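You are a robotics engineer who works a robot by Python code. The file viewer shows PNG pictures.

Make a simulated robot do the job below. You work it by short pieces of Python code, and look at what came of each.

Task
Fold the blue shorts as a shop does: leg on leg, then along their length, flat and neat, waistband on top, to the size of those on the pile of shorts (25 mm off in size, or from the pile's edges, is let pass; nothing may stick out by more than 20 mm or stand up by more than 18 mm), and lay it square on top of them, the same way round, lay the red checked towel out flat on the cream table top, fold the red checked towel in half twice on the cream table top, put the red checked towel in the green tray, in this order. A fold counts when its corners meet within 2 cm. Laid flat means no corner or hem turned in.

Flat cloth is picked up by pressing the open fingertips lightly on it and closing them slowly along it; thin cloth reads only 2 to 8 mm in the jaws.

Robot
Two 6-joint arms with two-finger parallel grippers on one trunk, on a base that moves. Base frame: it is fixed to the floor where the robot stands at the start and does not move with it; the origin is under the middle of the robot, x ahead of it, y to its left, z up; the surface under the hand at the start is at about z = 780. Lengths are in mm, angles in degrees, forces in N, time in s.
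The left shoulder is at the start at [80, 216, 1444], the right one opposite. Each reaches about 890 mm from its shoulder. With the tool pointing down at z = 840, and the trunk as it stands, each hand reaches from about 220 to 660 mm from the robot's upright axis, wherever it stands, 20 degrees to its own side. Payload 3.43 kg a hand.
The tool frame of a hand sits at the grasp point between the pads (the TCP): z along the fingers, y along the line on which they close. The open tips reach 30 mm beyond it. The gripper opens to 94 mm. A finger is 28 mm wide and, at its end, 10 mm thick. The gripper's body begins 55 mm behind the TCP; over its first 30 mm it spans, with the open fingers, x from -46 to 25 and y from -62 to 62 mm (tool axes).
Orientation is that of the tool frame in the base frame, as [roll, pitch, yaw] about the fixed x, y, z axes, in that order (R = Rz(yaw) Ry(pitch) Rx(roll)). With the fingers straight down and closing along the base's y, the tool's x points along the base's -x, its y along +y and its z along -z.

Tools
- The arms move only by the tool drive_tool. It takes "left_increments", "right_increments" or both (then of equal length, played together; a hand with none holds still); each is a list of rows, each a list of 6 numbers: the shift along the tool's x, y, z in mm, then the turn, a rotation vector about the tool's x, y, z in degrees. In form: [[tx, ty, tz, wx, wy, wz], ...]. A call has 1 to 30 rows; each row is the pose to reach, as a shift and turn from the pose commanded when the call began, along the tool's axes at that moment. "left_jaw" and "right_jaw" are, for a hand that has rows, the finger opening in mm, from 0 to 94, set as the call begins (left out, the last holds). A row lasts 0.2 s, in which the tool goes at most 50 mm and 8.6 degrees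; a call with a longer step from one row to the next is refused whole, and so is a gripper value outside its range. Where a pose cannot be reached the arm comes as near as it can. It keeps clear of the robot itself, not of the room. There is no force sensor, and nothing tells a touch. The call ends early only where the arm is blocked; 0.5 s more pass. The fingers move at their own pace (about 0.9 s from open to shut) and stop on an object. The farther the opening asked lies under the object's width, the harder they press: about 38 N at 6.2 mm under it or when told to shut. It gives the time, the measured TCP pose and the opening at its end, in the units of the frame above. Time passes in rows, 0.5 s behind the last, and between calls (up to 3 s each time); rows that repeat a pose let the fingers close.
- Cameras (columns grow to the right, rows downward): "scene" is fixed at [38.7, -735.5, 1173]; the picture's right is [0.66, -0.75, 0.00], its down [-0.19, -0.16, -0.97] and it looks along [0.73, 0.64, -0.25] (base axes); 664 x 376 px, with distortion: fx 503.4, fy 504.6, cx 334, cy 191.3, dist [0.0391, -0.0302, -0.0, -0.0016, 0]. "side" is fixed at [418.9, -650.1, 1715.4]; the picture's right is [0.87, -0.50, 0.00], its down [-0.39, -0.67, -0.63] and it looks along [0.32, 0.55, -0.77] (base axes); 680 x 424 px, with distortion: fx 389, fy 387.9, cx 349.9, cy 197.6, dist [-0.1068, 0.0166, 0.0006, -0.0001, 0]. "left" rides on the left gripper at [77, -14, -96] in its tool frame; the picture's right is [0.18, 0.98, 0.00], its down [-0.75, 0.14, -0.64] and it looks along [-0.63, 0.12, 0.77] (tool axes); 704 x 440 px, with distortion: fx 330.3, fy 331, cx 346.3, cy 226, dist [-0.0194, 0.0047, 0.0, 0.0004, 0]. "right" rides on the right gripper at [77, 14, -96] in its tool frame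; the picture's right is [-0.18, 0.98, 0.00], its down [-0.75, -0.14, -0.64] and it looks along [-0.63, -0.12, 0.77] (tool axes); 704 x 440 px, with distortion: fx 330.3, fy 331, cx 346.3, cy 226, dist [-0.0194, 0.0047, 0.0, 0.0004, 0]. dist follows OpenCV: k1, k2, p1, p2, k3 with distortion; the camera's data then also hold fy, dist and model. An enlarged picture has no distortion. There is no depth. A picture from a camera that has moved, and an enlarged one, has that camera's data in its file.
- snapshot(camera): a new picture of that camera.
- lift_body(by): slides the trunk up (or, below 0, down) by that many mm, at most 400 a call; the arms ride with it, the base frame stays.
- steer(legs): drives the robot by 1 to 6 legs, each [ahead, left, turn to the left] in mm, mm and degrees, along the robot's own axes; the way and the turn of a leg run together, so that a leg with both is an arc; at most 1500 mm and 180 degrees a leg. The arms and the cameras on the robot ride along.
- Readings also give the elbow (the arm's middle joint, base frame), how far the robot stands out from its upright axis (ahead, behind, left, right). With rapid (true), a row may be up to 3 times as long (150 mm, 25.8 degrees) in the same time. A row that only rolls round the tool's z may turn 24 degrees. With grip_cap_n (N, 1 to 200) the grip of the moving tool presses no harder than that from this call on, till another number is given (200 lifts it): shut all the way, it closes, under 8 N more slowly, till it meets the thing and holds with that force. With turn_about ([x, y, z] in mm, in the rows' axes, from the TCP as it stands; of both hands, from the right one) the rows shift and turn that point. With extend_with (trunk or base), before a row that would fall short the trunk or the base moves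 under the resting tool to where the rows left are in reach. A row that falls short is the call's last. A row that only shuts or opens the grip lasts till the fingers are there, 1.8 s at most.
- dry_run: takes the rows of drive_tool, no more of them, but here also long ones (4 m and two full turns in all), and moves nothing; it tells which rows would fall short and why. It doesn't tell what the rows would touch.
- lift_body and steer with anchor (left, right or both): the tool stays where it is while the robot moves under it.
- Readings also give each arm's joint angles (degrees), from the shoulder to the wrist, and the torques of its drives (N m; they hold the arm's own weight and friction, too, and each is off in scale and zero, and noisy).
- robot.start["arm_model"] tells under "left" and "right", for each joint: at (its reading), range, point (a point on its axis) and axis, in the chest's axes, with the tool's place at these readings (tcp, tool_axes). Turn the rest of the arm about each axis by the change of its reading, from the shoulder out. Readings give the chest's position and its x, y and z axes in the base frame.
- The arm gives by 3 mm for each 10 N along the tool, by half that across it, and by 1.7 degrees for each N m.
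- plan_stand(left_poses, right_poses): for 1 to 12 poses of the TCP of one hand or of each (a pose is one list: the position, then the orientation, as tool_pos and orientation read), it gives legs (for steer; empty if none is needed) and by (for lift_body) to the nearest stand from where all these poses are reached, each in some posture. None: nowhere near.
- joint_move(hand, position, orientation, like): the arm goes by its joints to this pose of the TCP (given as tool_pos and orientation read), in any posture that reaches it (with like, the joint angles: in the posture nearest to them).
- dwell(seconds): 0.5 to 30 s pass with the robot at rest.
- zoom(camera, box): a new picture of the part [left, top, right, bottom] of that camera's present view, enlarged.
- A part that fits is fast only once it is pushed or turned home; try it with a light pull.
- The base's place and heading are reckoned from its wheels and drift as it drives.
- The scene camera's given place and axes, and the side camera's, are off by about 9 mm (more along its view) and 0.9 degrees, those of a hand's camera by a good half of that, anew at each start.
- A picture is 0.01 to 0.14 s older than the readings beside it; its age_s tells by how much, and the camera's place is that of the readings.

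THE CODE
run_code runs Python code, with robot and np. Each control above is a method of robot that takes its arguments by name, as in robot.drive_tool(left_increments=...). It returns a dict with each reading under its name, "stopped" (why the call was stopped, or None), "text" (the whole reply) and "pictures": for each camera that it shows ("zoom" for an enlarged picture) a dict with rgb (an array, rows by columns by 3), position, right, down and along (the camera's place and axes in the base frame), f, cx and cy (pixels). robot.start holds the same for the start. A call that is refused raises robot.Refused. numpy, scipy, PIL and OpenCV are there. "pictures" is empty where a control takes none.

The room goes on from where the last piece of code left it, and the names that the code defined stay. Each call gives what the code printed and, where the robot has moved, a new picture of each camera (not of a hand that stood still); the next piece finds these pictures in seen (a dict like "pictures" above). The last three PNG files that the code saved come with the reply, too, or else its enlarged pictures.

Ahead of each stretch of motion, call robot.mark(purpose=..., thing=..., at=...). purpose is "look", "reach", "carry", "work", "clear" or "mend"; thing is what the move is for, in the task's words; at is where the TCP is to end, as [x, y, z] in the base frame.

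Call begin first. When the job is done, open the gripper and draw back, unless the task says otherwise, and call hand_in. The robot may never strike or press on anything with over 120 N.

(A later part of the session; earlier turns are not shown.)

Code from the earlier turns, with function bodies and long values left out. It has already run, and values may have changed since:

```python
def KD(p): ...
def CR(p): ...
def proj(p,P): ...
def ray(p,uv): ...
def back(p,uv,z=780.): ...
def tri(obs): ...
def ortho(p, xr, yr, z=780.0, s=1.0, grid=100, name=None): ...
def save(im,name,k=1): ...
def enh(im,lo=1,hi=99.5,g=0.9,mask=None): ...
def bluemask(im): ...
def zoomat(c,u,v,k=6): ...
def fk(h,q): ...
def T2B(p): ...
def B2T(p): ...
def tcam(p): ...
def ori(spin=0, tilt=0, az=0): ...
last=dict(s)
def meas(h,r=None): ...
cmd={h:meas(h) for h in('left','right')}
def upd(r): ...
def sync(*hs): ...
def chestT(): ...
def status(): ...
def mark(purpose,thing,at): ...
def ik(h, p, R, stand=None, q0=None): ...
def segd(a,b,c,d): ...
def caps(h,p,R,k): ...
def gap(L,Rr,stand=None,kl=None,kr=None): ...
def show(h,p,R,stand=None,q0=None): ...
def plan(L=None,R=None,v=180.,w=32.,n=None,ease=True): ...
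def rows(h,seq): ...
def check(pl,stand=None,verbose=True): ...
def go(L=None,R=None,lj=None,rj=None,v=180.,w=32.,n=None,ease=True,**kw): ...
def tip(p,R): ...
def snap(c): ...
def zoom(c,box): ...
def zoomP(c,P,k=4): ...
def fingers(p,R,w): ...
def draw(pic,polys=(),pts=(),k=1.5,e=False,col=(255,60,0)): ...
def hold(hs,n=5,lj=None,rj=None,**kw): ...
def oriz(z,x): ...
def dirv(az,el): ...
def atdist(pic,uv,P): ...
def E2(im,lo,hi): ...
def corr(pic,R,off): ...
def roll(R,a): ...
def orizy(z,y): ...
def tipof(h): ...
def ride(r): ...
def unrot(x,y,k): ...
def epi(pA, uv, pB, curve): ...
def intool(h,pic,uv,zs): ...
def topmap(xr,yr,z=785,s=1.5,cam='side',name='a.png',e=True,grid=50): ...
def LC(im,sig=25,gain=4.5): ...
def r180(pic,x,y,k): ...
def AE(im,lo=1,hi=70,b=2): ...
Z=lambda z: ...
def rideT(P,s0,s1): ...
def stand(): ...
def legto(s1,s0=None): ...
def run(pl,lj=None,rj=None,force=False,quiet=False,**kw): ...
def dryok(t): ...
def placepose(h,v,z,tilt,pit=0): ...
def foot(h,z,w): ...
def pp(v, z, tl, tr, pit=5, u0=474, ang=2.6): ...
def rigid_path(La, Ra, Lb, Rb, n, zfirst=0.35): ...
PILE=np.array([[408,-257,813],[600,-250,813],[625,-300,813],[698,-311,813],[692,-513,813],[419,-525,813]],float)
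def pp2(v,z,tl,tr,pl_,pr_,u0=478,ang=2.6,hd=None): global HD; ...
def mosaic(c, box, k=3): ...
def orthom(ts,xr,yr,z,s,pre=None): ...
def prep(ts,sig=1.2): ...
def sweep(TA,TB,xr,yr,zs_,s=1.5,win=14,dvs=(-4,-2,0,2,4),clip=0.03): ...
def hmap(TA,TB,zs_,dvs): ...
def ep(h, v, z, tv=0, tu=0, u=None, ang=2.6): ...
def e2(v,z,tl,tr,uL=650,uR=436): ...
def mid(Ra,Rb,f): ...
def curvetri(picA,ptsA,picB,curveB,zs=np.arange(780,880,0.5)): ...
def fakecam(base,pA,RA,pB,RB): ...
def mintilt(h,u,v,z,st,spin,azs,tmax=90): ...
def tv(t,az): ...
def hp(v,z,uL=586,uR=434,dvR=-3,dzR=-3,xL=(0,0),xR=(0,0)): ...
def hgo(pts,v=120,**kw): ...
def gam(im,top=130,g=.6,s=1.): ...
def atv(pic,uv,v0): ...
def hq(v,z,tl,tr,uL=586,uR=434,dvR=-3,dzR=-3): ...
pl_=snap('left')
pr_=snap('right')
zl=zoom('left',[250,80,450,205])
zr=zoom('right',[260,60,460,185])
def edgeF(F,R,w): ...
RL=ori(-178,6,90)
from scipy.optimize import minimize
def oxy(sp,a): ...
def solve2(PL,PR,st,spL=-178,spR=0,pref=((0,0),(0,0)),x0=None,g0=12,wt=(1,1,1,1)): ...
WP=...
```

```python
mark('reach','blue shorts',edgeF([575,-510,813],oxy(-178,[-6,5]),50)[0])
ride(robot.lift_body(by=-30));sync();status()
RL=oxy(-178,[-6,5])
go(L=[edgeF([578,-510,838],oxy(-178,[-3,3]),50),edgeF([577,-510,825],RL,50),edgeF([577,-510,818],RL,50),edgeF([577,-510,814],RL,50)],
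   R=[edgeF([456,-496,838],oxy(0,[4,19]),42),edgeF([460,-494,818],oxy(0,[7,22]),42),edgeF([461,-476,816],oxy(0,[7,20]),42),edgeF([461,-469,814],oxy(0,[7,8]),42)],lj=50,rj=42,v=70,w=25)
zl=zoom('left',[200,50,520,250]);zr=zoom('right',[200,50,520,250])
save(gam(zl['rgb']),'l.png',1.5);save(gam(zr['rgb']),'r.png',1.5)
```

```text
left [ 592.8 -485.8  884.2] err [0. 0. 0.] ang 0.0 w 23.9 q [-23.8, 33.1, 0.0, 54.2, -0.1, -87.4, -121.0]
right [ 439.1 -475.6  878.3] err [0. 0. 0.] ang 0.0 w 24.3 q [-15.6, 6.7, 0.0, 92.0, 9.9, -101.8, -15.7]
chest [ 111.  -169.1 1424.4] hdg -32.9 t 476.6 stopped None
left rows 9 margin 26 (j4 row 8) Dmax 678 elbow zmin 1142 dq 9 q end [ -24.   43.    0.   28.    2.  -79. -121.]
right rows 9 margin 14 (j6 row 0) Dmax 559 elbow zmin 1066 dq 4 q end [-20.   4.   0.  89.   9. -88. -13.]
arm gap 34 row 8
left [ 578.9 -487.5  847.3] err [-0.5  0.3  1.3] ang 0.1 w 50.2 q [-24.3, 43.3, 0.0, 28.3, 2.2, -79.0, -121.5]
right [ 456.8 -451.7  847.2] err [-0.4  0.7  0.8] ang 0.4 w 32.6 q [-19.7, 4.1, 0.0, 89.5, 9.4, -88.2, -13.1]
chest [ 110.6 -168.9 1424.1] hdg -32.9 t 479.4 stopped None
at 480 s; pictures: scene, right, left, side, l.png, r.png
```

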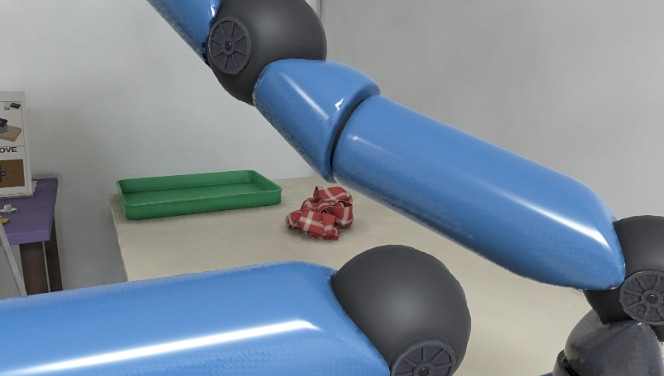

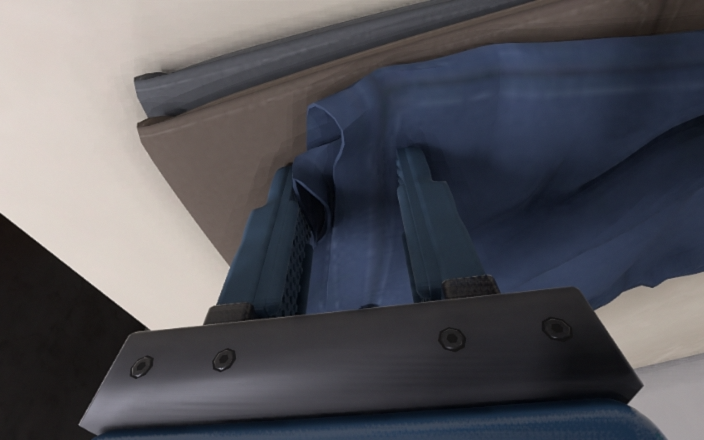

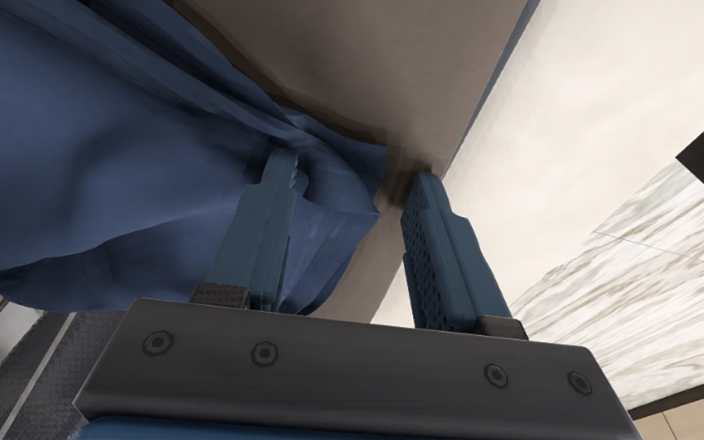

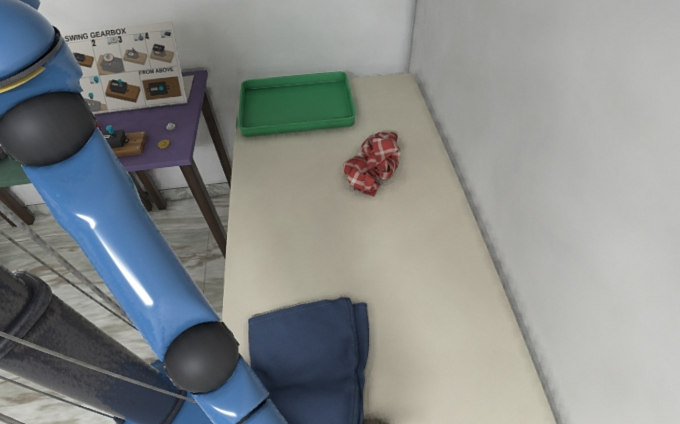

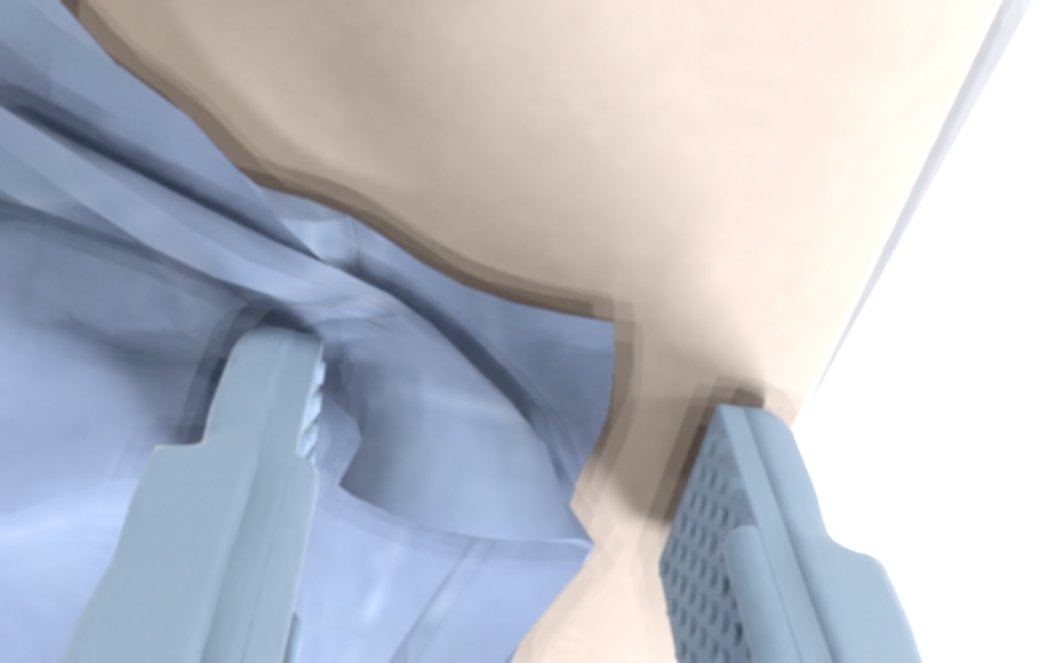

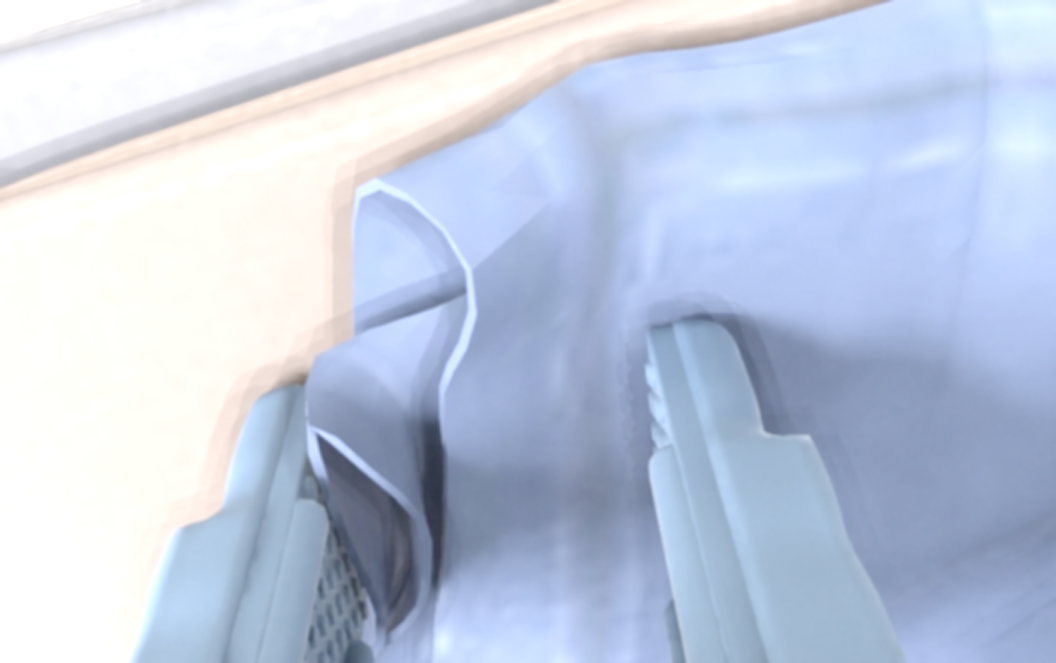

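```python
mark('work','blue shorts',cmd['left'][0])
hold(['left','right'],4,lj=0,rj=0);status()
zl=zoom('left',[240,90,480,240]);zr=zoom('right',[240,90,480,240])
save(gam(zl['rgb']),'l.png',1.5);save(gam(zr['rgb']),'r.png',1.5)
```

```text
left [ 579.6 -488.8  850.6] err [ 0.2 -1.   4.6] ang 0.2 w 6.8 q [-24.2, 44.3, 0.0, 26.6, 2.4, -78.6, -121.4]
right [ 456.8 -452.4  849.8] err [-0.3 -0.   3.4] ang 0.6 w 7.1 q [-19.8, 4.0, 0.0, 89.9, 9.2, -88.4, -13.0]
chest [ 108.2 -167.8 1424.5] hdg -32.9 t 485.5 stopped None
at 486 s; pictures: scene, right, left, side, l.png, r.png
```

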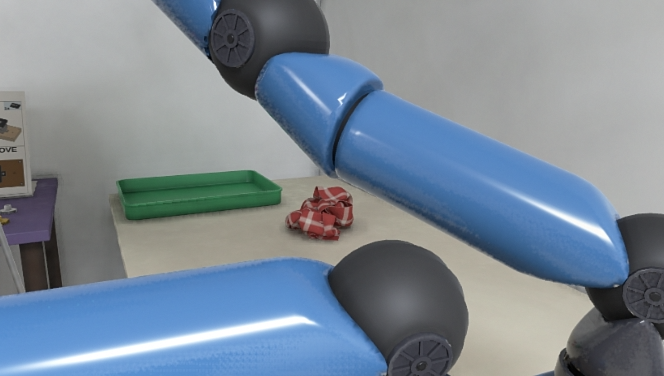

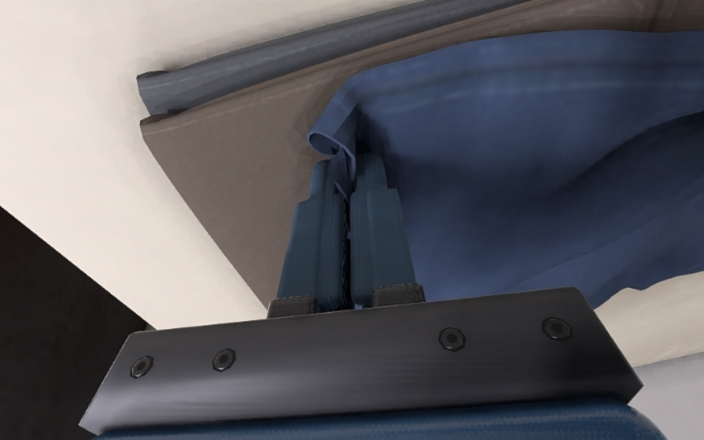

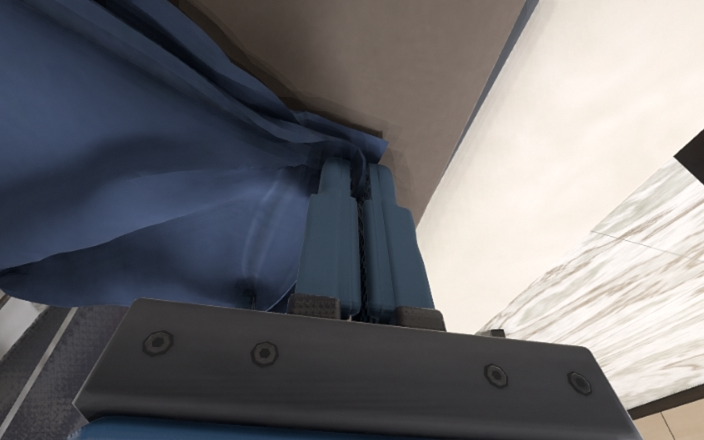

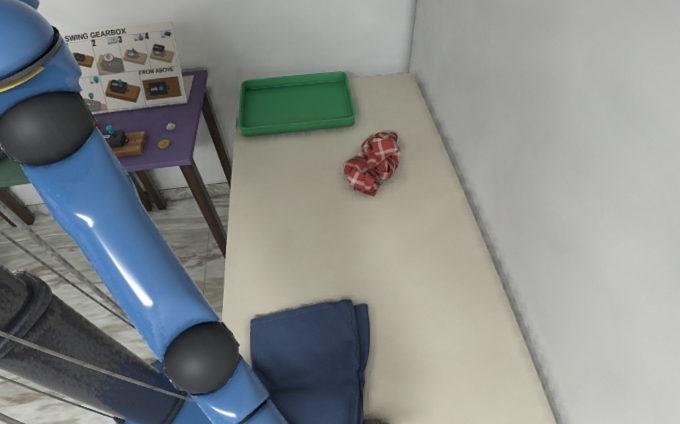

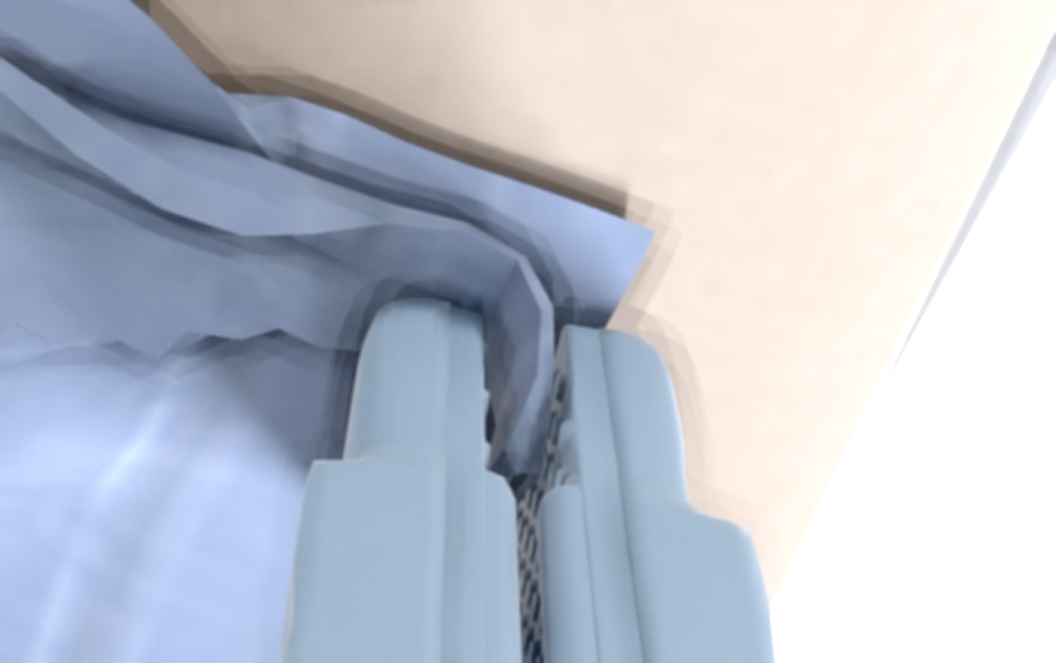

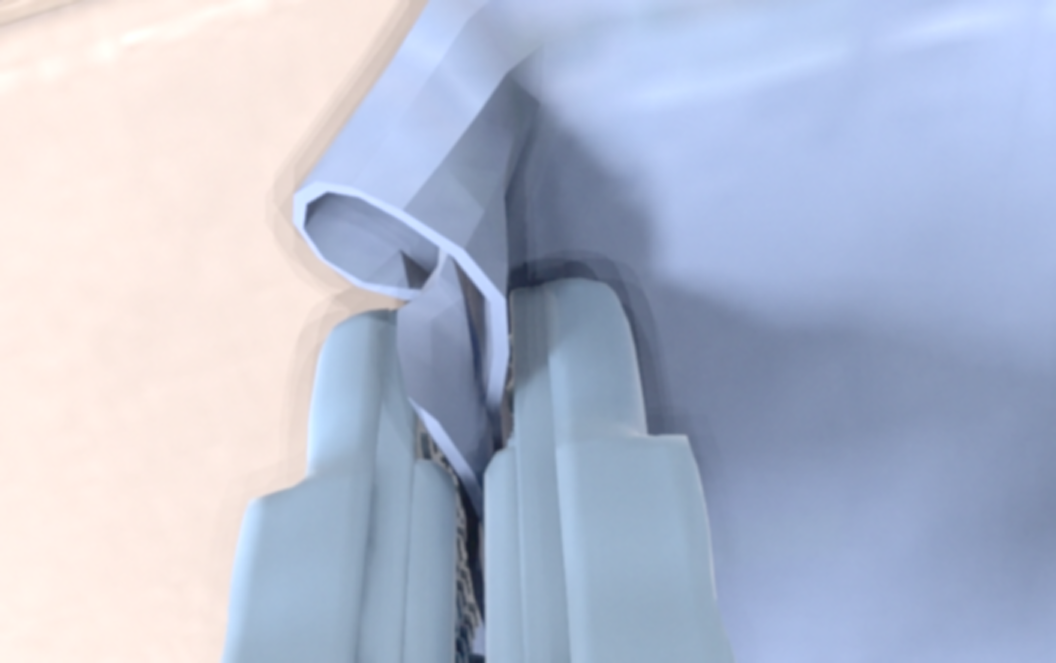

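```python
print(tipof('left'),tipof('right'))
go(L=[tip([578,-484,852],oxy(-178,[-5,3]))],R=[tip([458,-456,852],oxy(0,[6,6]))],v=70)
zl=zoom('left',[200,50,520,250]);zr=zoom('right',[200,50,520,250])
save(gam(zl['rgb']),'l.png',1.5);save(gam(zr['rgb']),'r.png',1.5)
```

```text
[ 576.2 -485.1  816.3] [ 460.8 -448.2  816.9]
left rows 4 margin 26 (j6 row 3) Dmax 675 elbow zmin 1156 dq 8 q end [ -24.   37.    0.   47.    3.  -89. -121.]
right rows 4 margin 20 (j6 row 3) Dmax 534 elbow zmin 1066 dq 2 q end [-20.   5.   0.  95.   7. -95. -12.]
arm gap 28 row 3
left [ 579.1 -485.9  882.1] err [-1.5 -0.3  0.3] ang 0.2 w 4.0 q [-23.9, 36.0, 0.0, 48.4, 2.5, -89.7, -121.5]
right [ 455.5 -458.1  881.4] err [ 0.6  1.  -0.3] ang 0.2 w 6.5 q [-19.8, 4.2, 0.0, 95.7, 7.4, -95.1, -12.1]
chest [ 110.7 -168.5 1424.1] hdg -32.9 t 486.9 stopped None
at 487 s; pictures: scene, right, left, side, l.png, r.png
```

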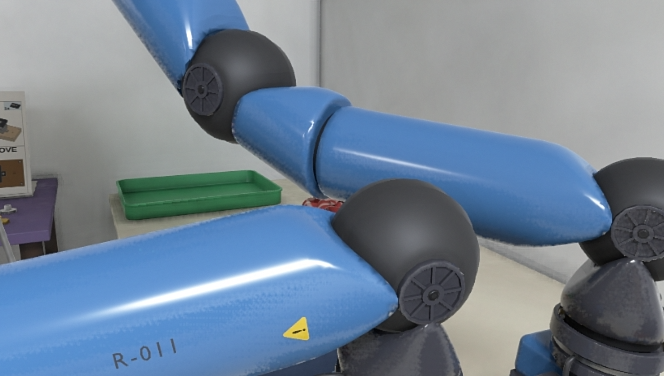

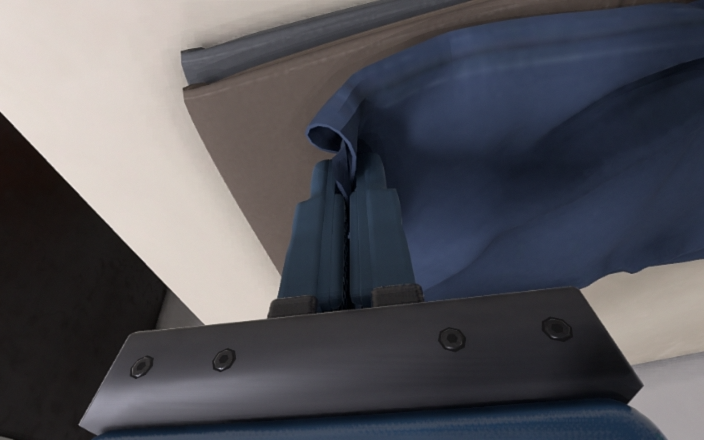

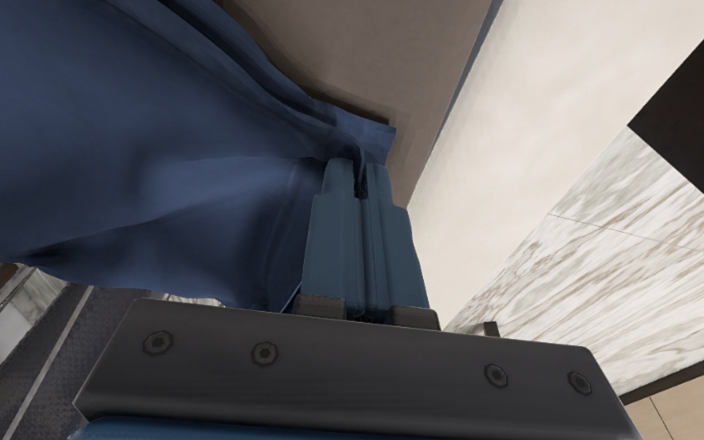

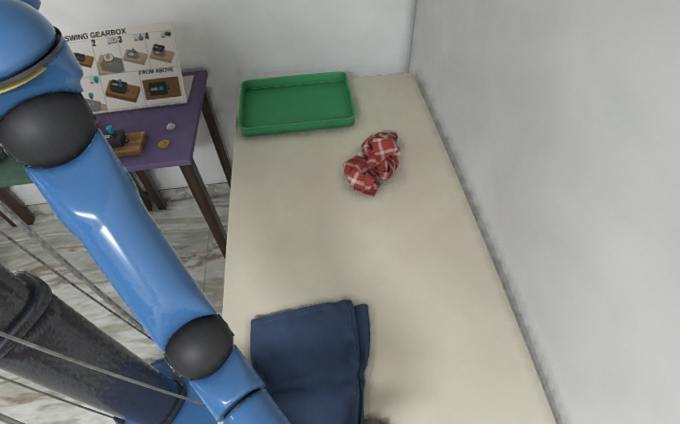

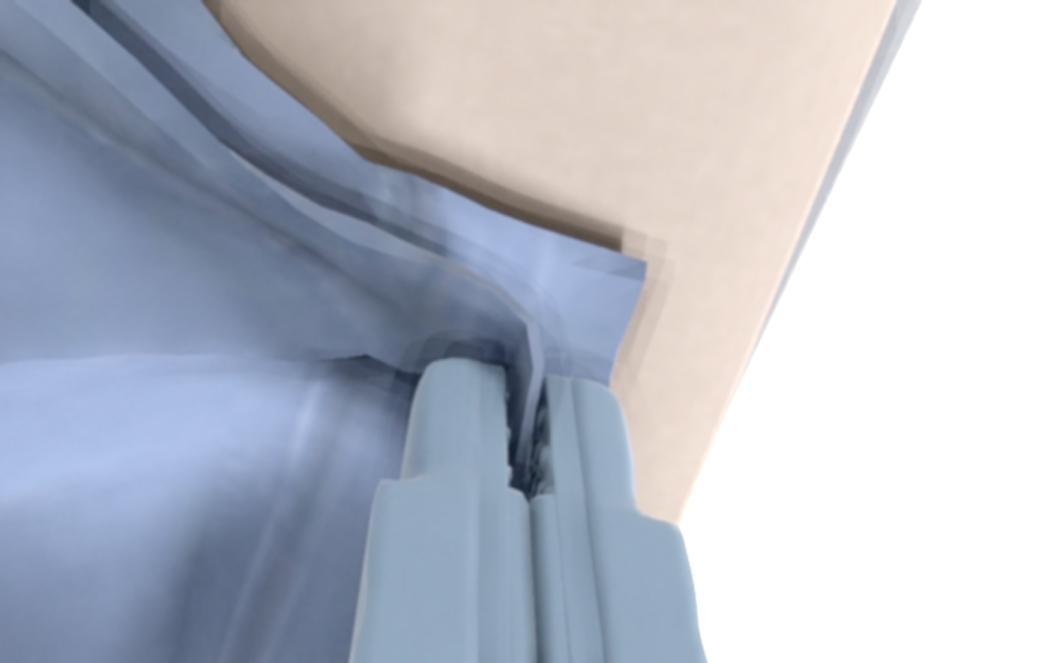

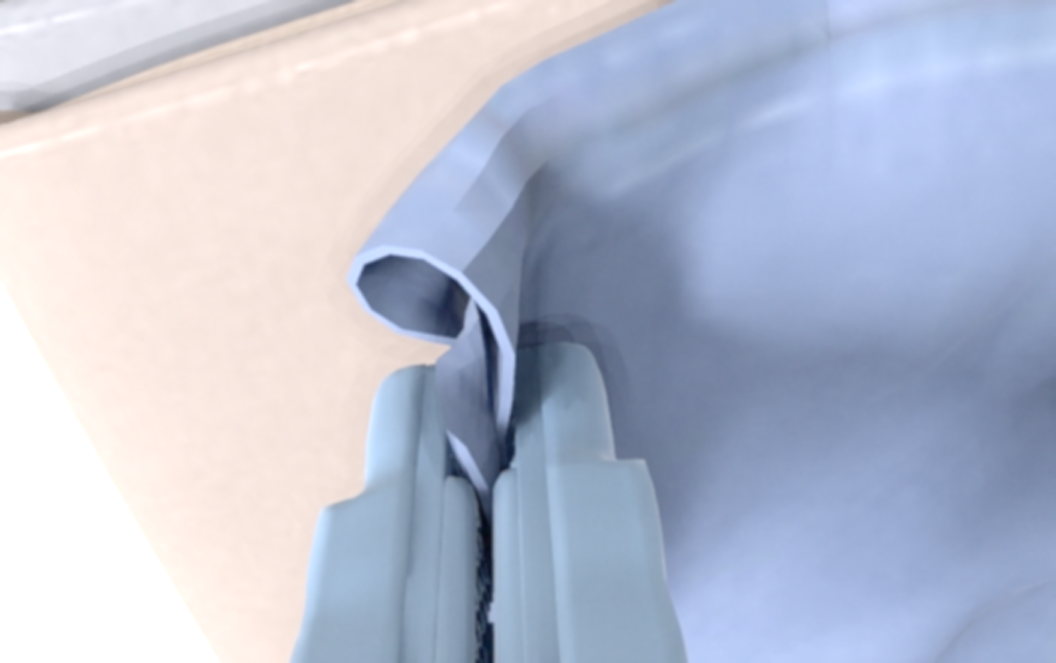

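```python
for st in (stand(),(111,-169,1380,-33),(111,-215,1424,-33),(120,-215,1410,-35),(112,-200,1400,-33)):
  for a in ((0,22),(-4,22),(0,28)):
    L=edgeF([580,-510,811],oxy(-178,a),50);kl=ik('left',*L,st,last['left_joint angles']);kr=ik('right',*cmd['right'],st,last['right_joint angles'])
    print(np.round(st),a,round(kl['D']),np.round(kl['q']),np.round(kr['q']),round(gap(L,cmd['right'],kl=kl,kr=kr)))
pl_=snap('left')
print([np.round(back(pl_,(396,128),z)) for z in(815,820,825)],[np.round(back(pl_,(385,162),z)) for z in(815,820,825)])
```

```text
[ 111. -169. 1424.  -33.] (0, 22) 725 [ -29.   47.    0.   23.  -10.  -90. -114.] [-20.   4.   0.  96.   7. -95. -12.] -14
[ 111. -169. 1424.  -33.] (-4, 22) 732 [ -28.   47.    0.   23.   -7.  -92. -116.] [-20.   4.   0.  96.   7. -95. -12.] -3
[ 111. -169. 1424.  -33.] (0, 28) 747 [ -30.   47.    0.   23.  -12.  -96. -113.] [-20.   4.   0.  96.   7. -95. -12.] -20
[ 111 -169 1380  -33] (0, 22) 702 [ -29.   50.    0.   23.  -10.  -93. -114.] [ -20.    5.    0.  103.    7. -103.  -11.] -16
[ 111 -169 1380  -33] (-4, 22) 709 [ -28.   50.    0.   23.   -7.  -95. -116.] [ -20.    5.    0.  103.    7. -103.  -11.] -5
[ 111 -169 1380  -33] (0, 28) 724 [ -30.   50.    0.   23.  -12.  -99. -114.] [ -20.    5.    0.  103.    7. -103.  -11.] -24
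[ 111 -215 1424  -33] (0, 22) 691 [ -27.   45.    0.   23.  -11.  -88. -115.] [-27.   3.   0.  97.   7. -95.  -5.] -18
[ 111 -215 1424  -33] (-4, 22) 698 [ -26.   45.    0.   23.   -8.  -90. -118.] [-27.   3.   0.  97.   7. -95.  -5.] -7
[ 111 -215 1424  -33] (0, 28) 712 [ -28.   45.    0.   23.  -13.  -94. -115.] [-27.   3.   0.  97.   7. -95.  -5.] -25
[ 120 -215 1410  -35] (0, 22) 673 [ -26.   41.    0.   34.  -10.  -94. -116.] [-28.   3.   0. 100.   7. -97.  -5.] -20
[ 120 -215 1410  -35] (-4, 22) 680 [ -25.   45.    0.   26.   -7.  -92. -117.] [-28.   3.   0. 100.   7. -97.  -5.] -7
[ 120 -215 1410  -35] (0, 28) 694 [ -27.   46.    0.   23.  -13.  -94. -114.] [-28.   3.   0. 100.   7. -97.  -5.] -23
[ 112 -200 1400  -33] (0, 22) 688 [ -28.   47.    0.   23.  -10.  -90. -115.] [-24.   4.   0. 101.   7. -99.  -7.] -18
[ 112 -200 1400  -33] (-4, 22) 695 [ -27.   48.    0.   23.   -7.  -92. -117.] [-24.   4.   0. 101.   7. -99.  -7.] -7
[ 112 -200 1400  -33] (0, 28) 710 [ -29.   48.    0.   23.  -13.  -96. -114.] [-24.   4.   0. 101.   7. -99.  -7.] -25
[array([ 588., -506.,  815.]), array([ 590., -505.,  820.]), array([ 592., -504.,  825.])] [array([ 567., -507.,  815.]), array([ 570., -506.,  820.]), array([ 573., -505.,  825.])]
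at 487 s; pictures: none, as the robot has not moved
```

```python
mark('mend','blue shorts',edgeF([578,-505,811],oxy(-178,[-3,22]),44)[0])
lg=legto((124,-222,1424,-35));print(lg)
r=robot.steer(legs=[lg],anchor='both');upd(r);sync();status()
for a in((14,10),(18,12),(20,6)):
    L=edgeF([578,-514,811],oxy(-178,[-3,22]),44);R_=tip([458,-458,858],oxy(0,a))
    kl=show('left',*L,None,last['left_joint angles']);kr=show('right',*R_,None,last['right_joint angles']);print(gap(L,R_))
```

```text
[40.9, -36.9, -2.1]
left [ 578.7 -486.   881.7] err [0. 0. 0.] ang 0.0 w 3.9 q [-19.7, 23.1, 0.0, 69.9, 2.6, -98.3, -123.5]
right [ 455.5 -458.4  881.5] err [0. 0. 0.] ang 0.0 w 6.5 q [-29.7, 2.1, 0.0, 98.3, 6.3, -94.5, -4.5]
chest [ 122.7 -222.5 1425. ] hdg -35.0 t 489.1 stopped None
left [ 579. -505.  847.] q [ -25.   44.    0.   23.   -8.  -89. -116.] margin 21(j4) D 684 elbow z 1193 NO
right [ 451. -463.  887.] q [-26.  -2.   0. 103.  12. -88.  -8.] margin 27(j6) D 484 elbow z 1062 OK
24.884152809669047
left [ 579. -505.  847.] q [ -25.   44.    0.   23.   -8.  -89. -116.] margin 21(j4) D 684 elbow z 1193 NO
right [ 449. -464.  886.] q [-24.  -5.   0. 104.  15. -84. -10.] margin 31(j6) D 478 elbow z 1061 OK
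43.032057736548495
left [ 579. -505.  847.] q [ -25.   44.    0.   23.   -8.  -89. -116.] margin 21(j4) D 684 elbow z 1193 NO
right [ 448. -461.  886.] q [-28.  -6.   0. 106.   8. -80.  -7.] margin 35(j6) D 470 elbow z 1061 OK
42.390976931548124
at 489 s; pictures: scene, side
```

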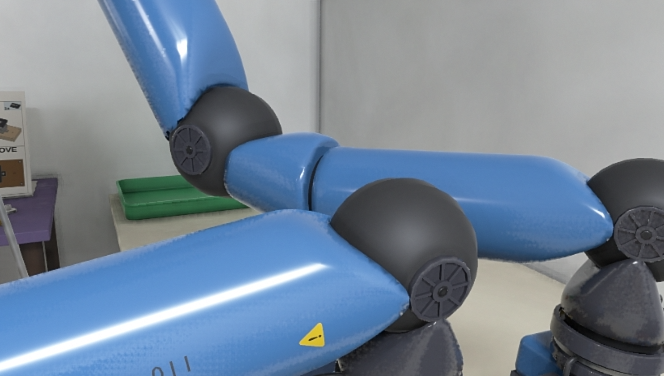

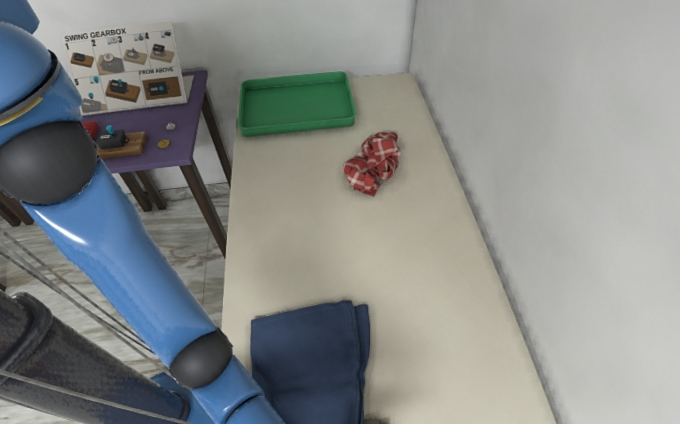

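```python
ride(robot.lift_body(by=-22));sync();print(tipof('left'),tipof('right'))
hold(['left'],1,lj=30)
RL=oxy(-178,[-3,22])
go(L=[edgeF([577,-514,842],oxy(-178,[-4,12]),46),edgeF([577,-526,828],RL,46),edgeF([576,-522,814],RL,46)],
   R=[tip([458,-457,842],oxy(0,[11,8])),tip([458,-458,856],oxy(0,[14,9])),tip([458,-458,862],oxy(0,[14,9]))],lj=46,v=80,w=25)
zl=zoom('left',[200,50,520,250])
save(gam(zl['rgb']),'l.png',1.5)
```

```text
[ 577.1 -485.1  830.3] [ 458.3 -456.   831.7]
left rows 6 margin 12 (j6 row 1) Dmax 674 elbow zmin 1090 dq 14 q end [ -26.   43.    0.   32.   -8.  -95. -116.]
right rows 6 margin 21 (j6 row 0) Dmax 497 elbow zmin 1040 dq 2 q end [-27.  -2.   0. 107.  11. -92.  -7.]
arm gap 15 row 5
left [ 578.2 -511.9  849.1] err [ 1.2  0.  -1.3] ang 0.2 w 45.7 q [-25.9, 43.1, 0.0, 30.6, -7.8, -94.7, -116.1]
right [ 450.7 -462.8  888.8] err [-0.1 -0.1 -1.9] ang 0.3 w 6.5 q [-26.7, -1.9, 0.0, 106.7, 10.8, -92.3, -6.9]
chest [ 123.5 -222.2 1403.2] hdg -35.0 t 492.5 stopped None
at 492 s; pictures: scene, right, left, side, l.png
```

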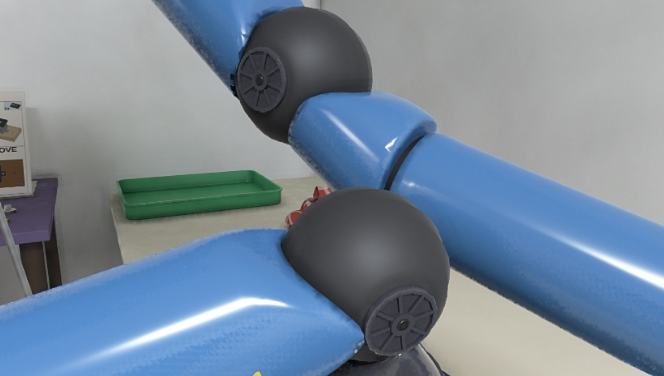

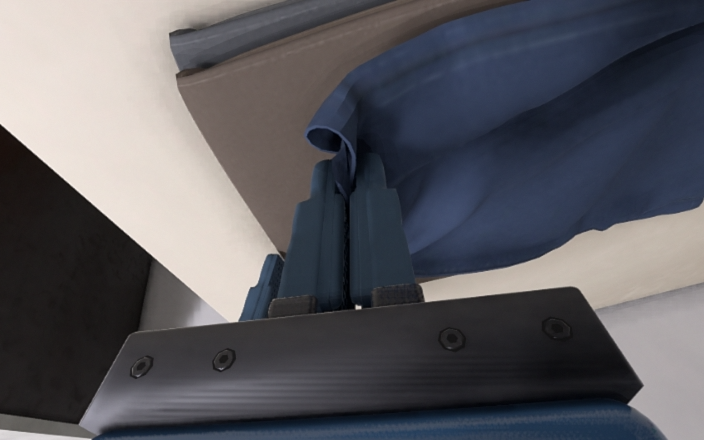

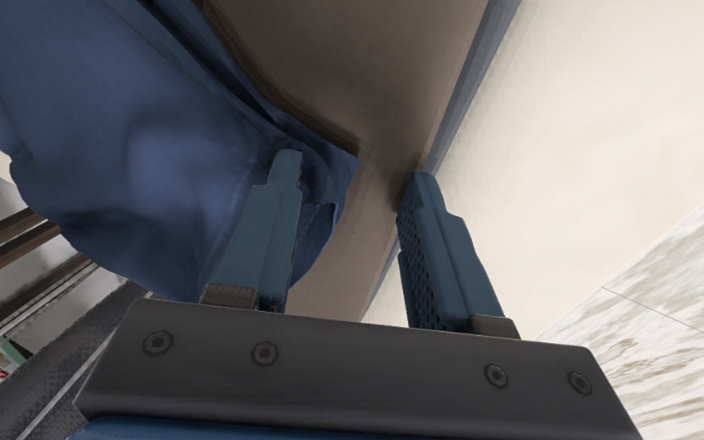

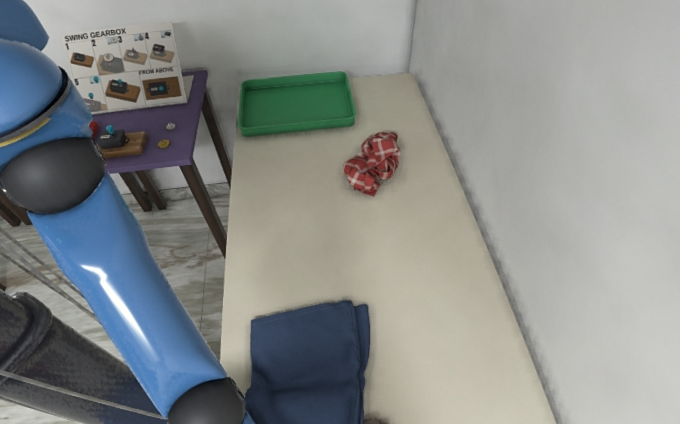

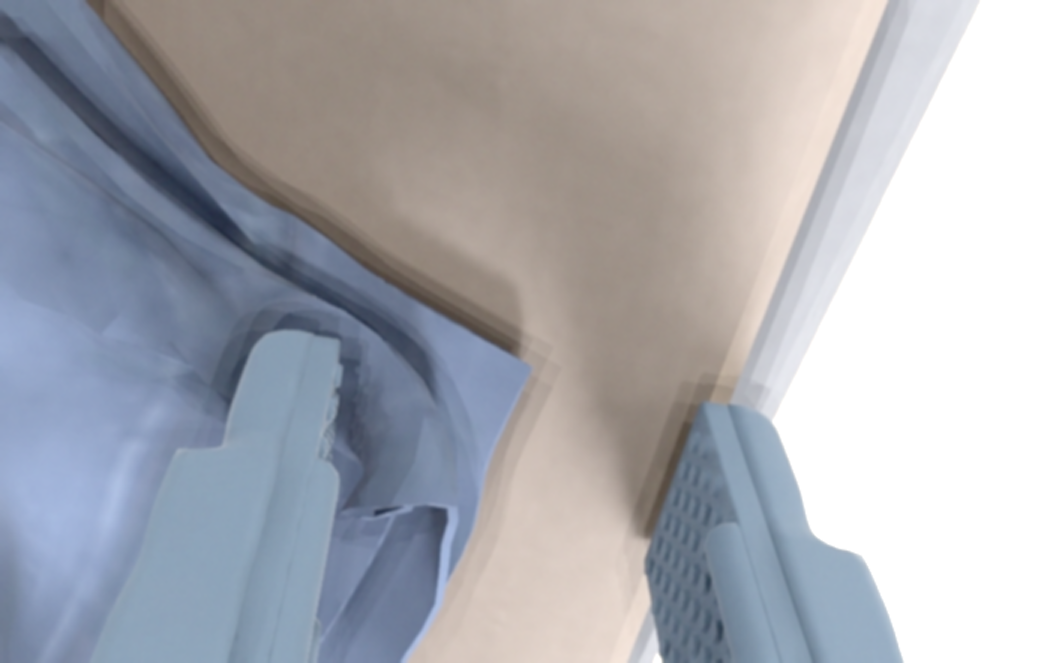

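```python
RL=oxy(-178,[-3,23])
go(L=[edgeF([573,-514,811.5],RL,46),edgeF([573,-500,810.5],RL,46),edgeF([573,-488,810.5],RL,46)],v=50)
zl=zoom('left',[230,90,490,252])
save(gam(zl['rgb']),'l.png',1.5)
```

```text
left rows 5 margin 13 (j6 row 4) Dmax 673 elbow zmin 1124 dq 5 q end [ -25.   34.    0.   47.   -9. -102. -118.]
arm gap 14 row 0
left [ 575.1 -483.2  849.6] err [ 1.1 -4.6  2.5] ang 0.9 w 45.9 q [-24.7, 34.0, 0.0, 47.3, -8.6, -102.0, -118.6]
right [ 449.9 -461.7  888.4] err [-0.9  1.  -2.3] ang 0.1 w 6.5 q [-26.7, -1.9, 0.0, 106.7, 10.9, -92.3, -6.9]
chest [ 123.4 -222.1 1402.9] hdg -35.0 t 493.7 stopped None
at 494 s; pictures: scene, left, side, l.png
```

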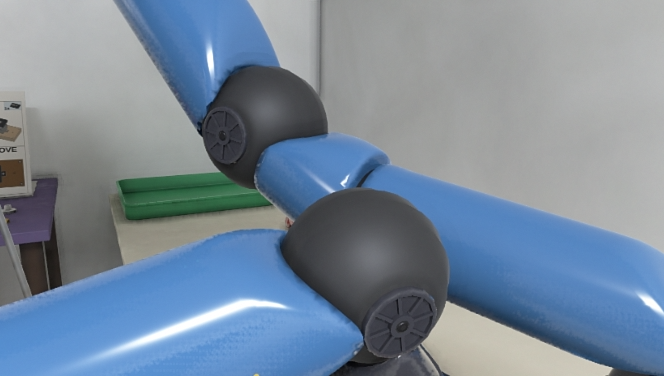

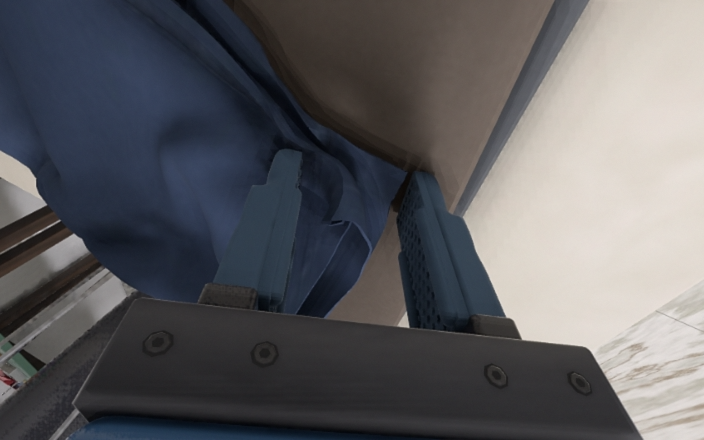

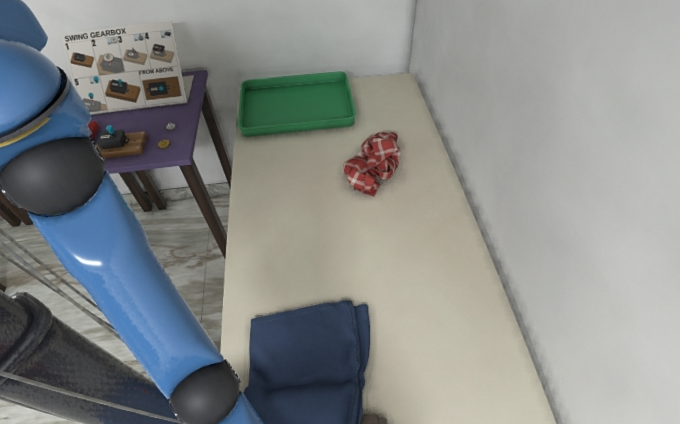

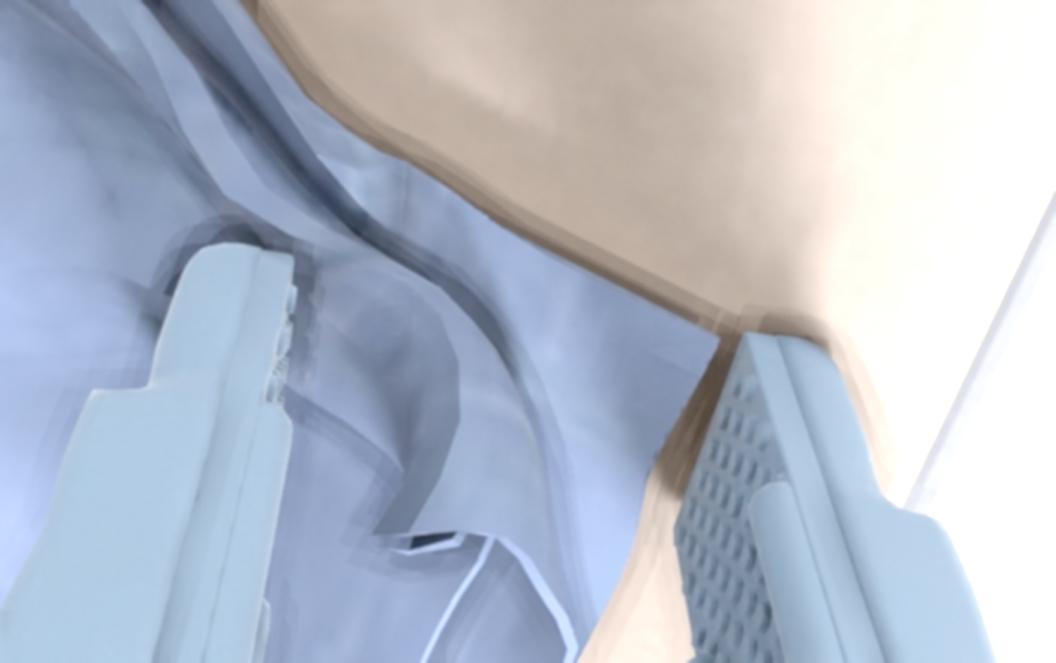

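```python
zz=topmap((560,800),(-380,-200),811,4,name='t.png',e=False,grid=20)
pl_=snap('left');print(PILE)
save(draw(pl_,[np.array([[p[0],p[1],811] for p in PILE])],k=2),'l.png')
pr_=snap('right');save(draw(pr_,[np.array([[p[0],p[1],811] for p in PILE])],k=2),'r.png')
```

```text
[[ 408. -257.  813.]
 [ 600. -250.  813.]
 [ 625. -300.  813.]
 [ 698. -311.  813.]
 [ 692. -513.  813.]
 [ 419. -525.  813.]]
at 494 s; pictures: t.png, l.png, r.png
```

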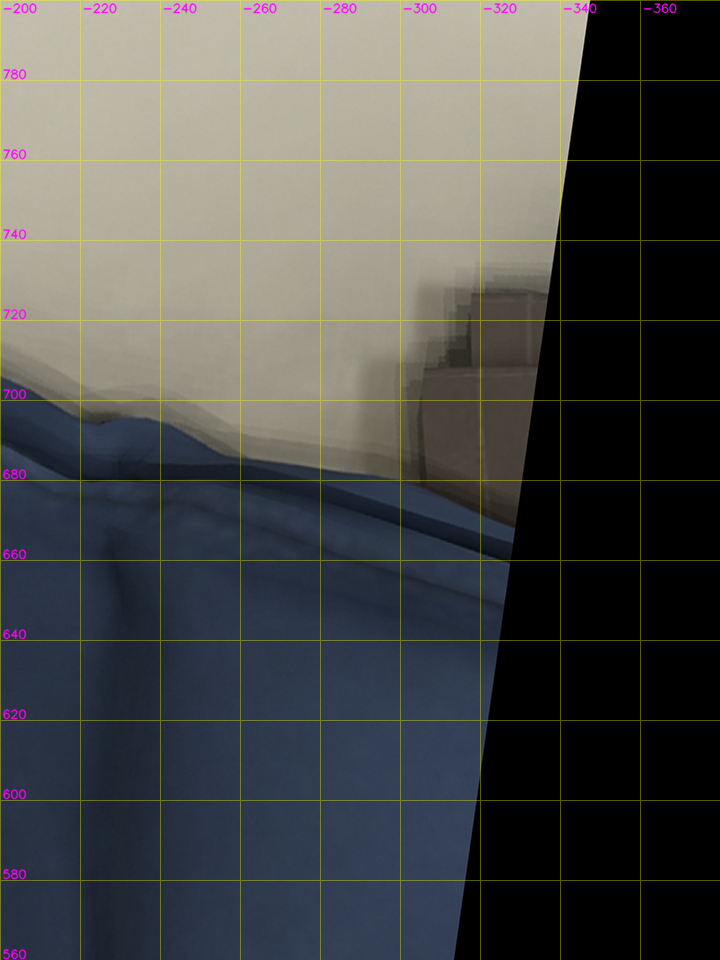

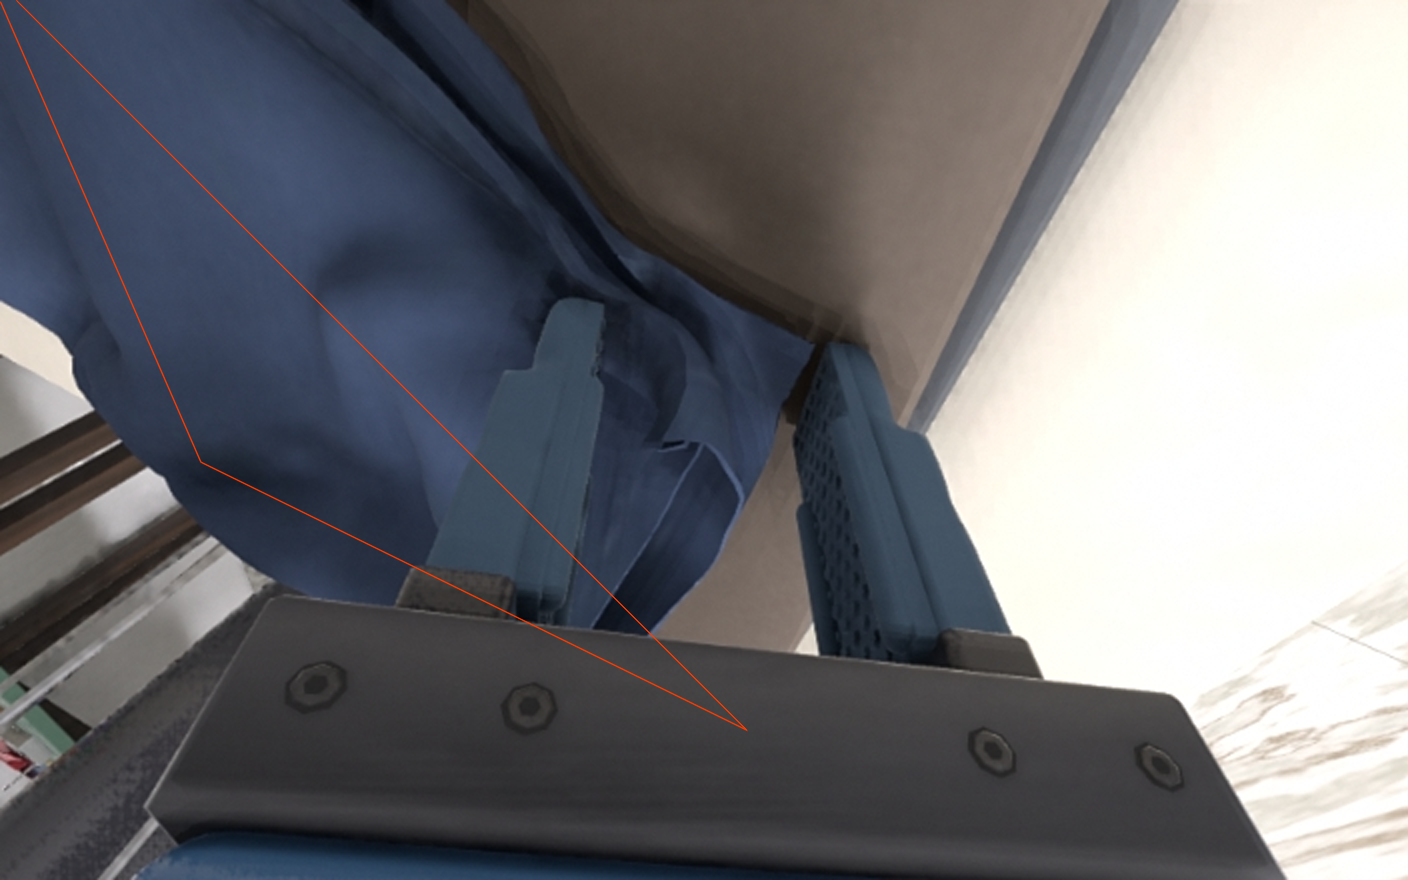

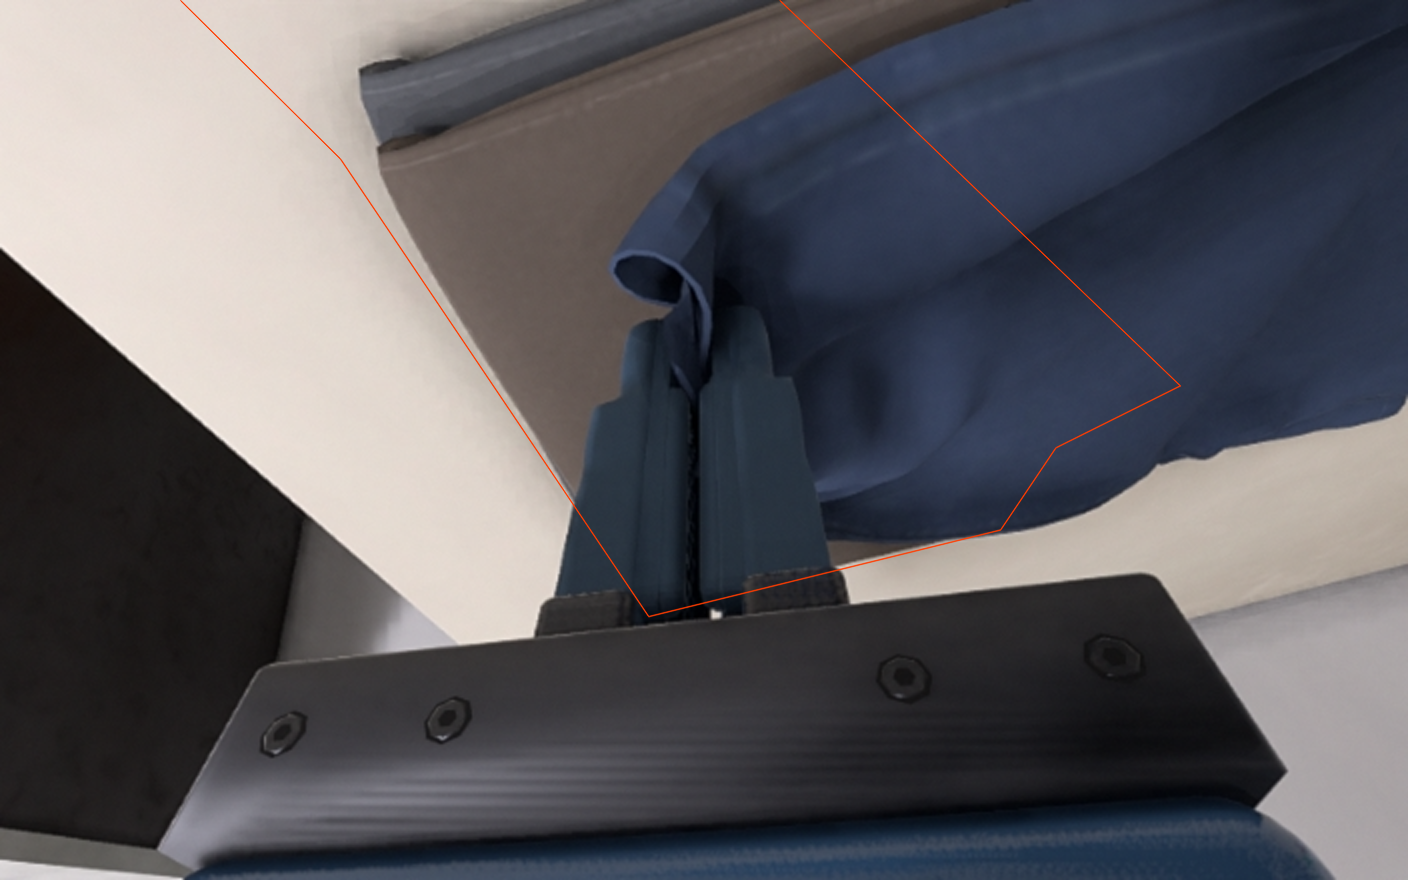

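```python
go(L=[edgeF([573,-490,814],RL,46),edgeF([572,-474,814],RL,46)],v=40)
zl=zoom('left',[230,90,490,252])
save(gam(zl['rgb']),'l.png',1.5)
```

```text
left rows 4 margin 10 (j6 row 3) Dmax 653 elbow zmin 1110 dq 3 q end [ -24.   31.    0.   53.   -9. -105. -120.]
arm gap 18 row 0
left [ 574.4 -466.7  852.2] err [ 1.4 -2.2  1.6] ang 0.5 w 45.8 q [-23.9, 30.8, 0.0, 53.2, -9.0, -105.0, -119.8]
right [ 450.  -461.4  888.6] err [-0.8  1.2 -2.1] ang 0.3 w 6.5 q [-26.7, -1.9, 0.0, 106.7, 10.9, -92.3, -6.9]
chest [ 123.4 -221.8 1402.9] hdg -35.0 t 494.9 stopped None
at 495 s; pictures: scene, left, side, l.png
```

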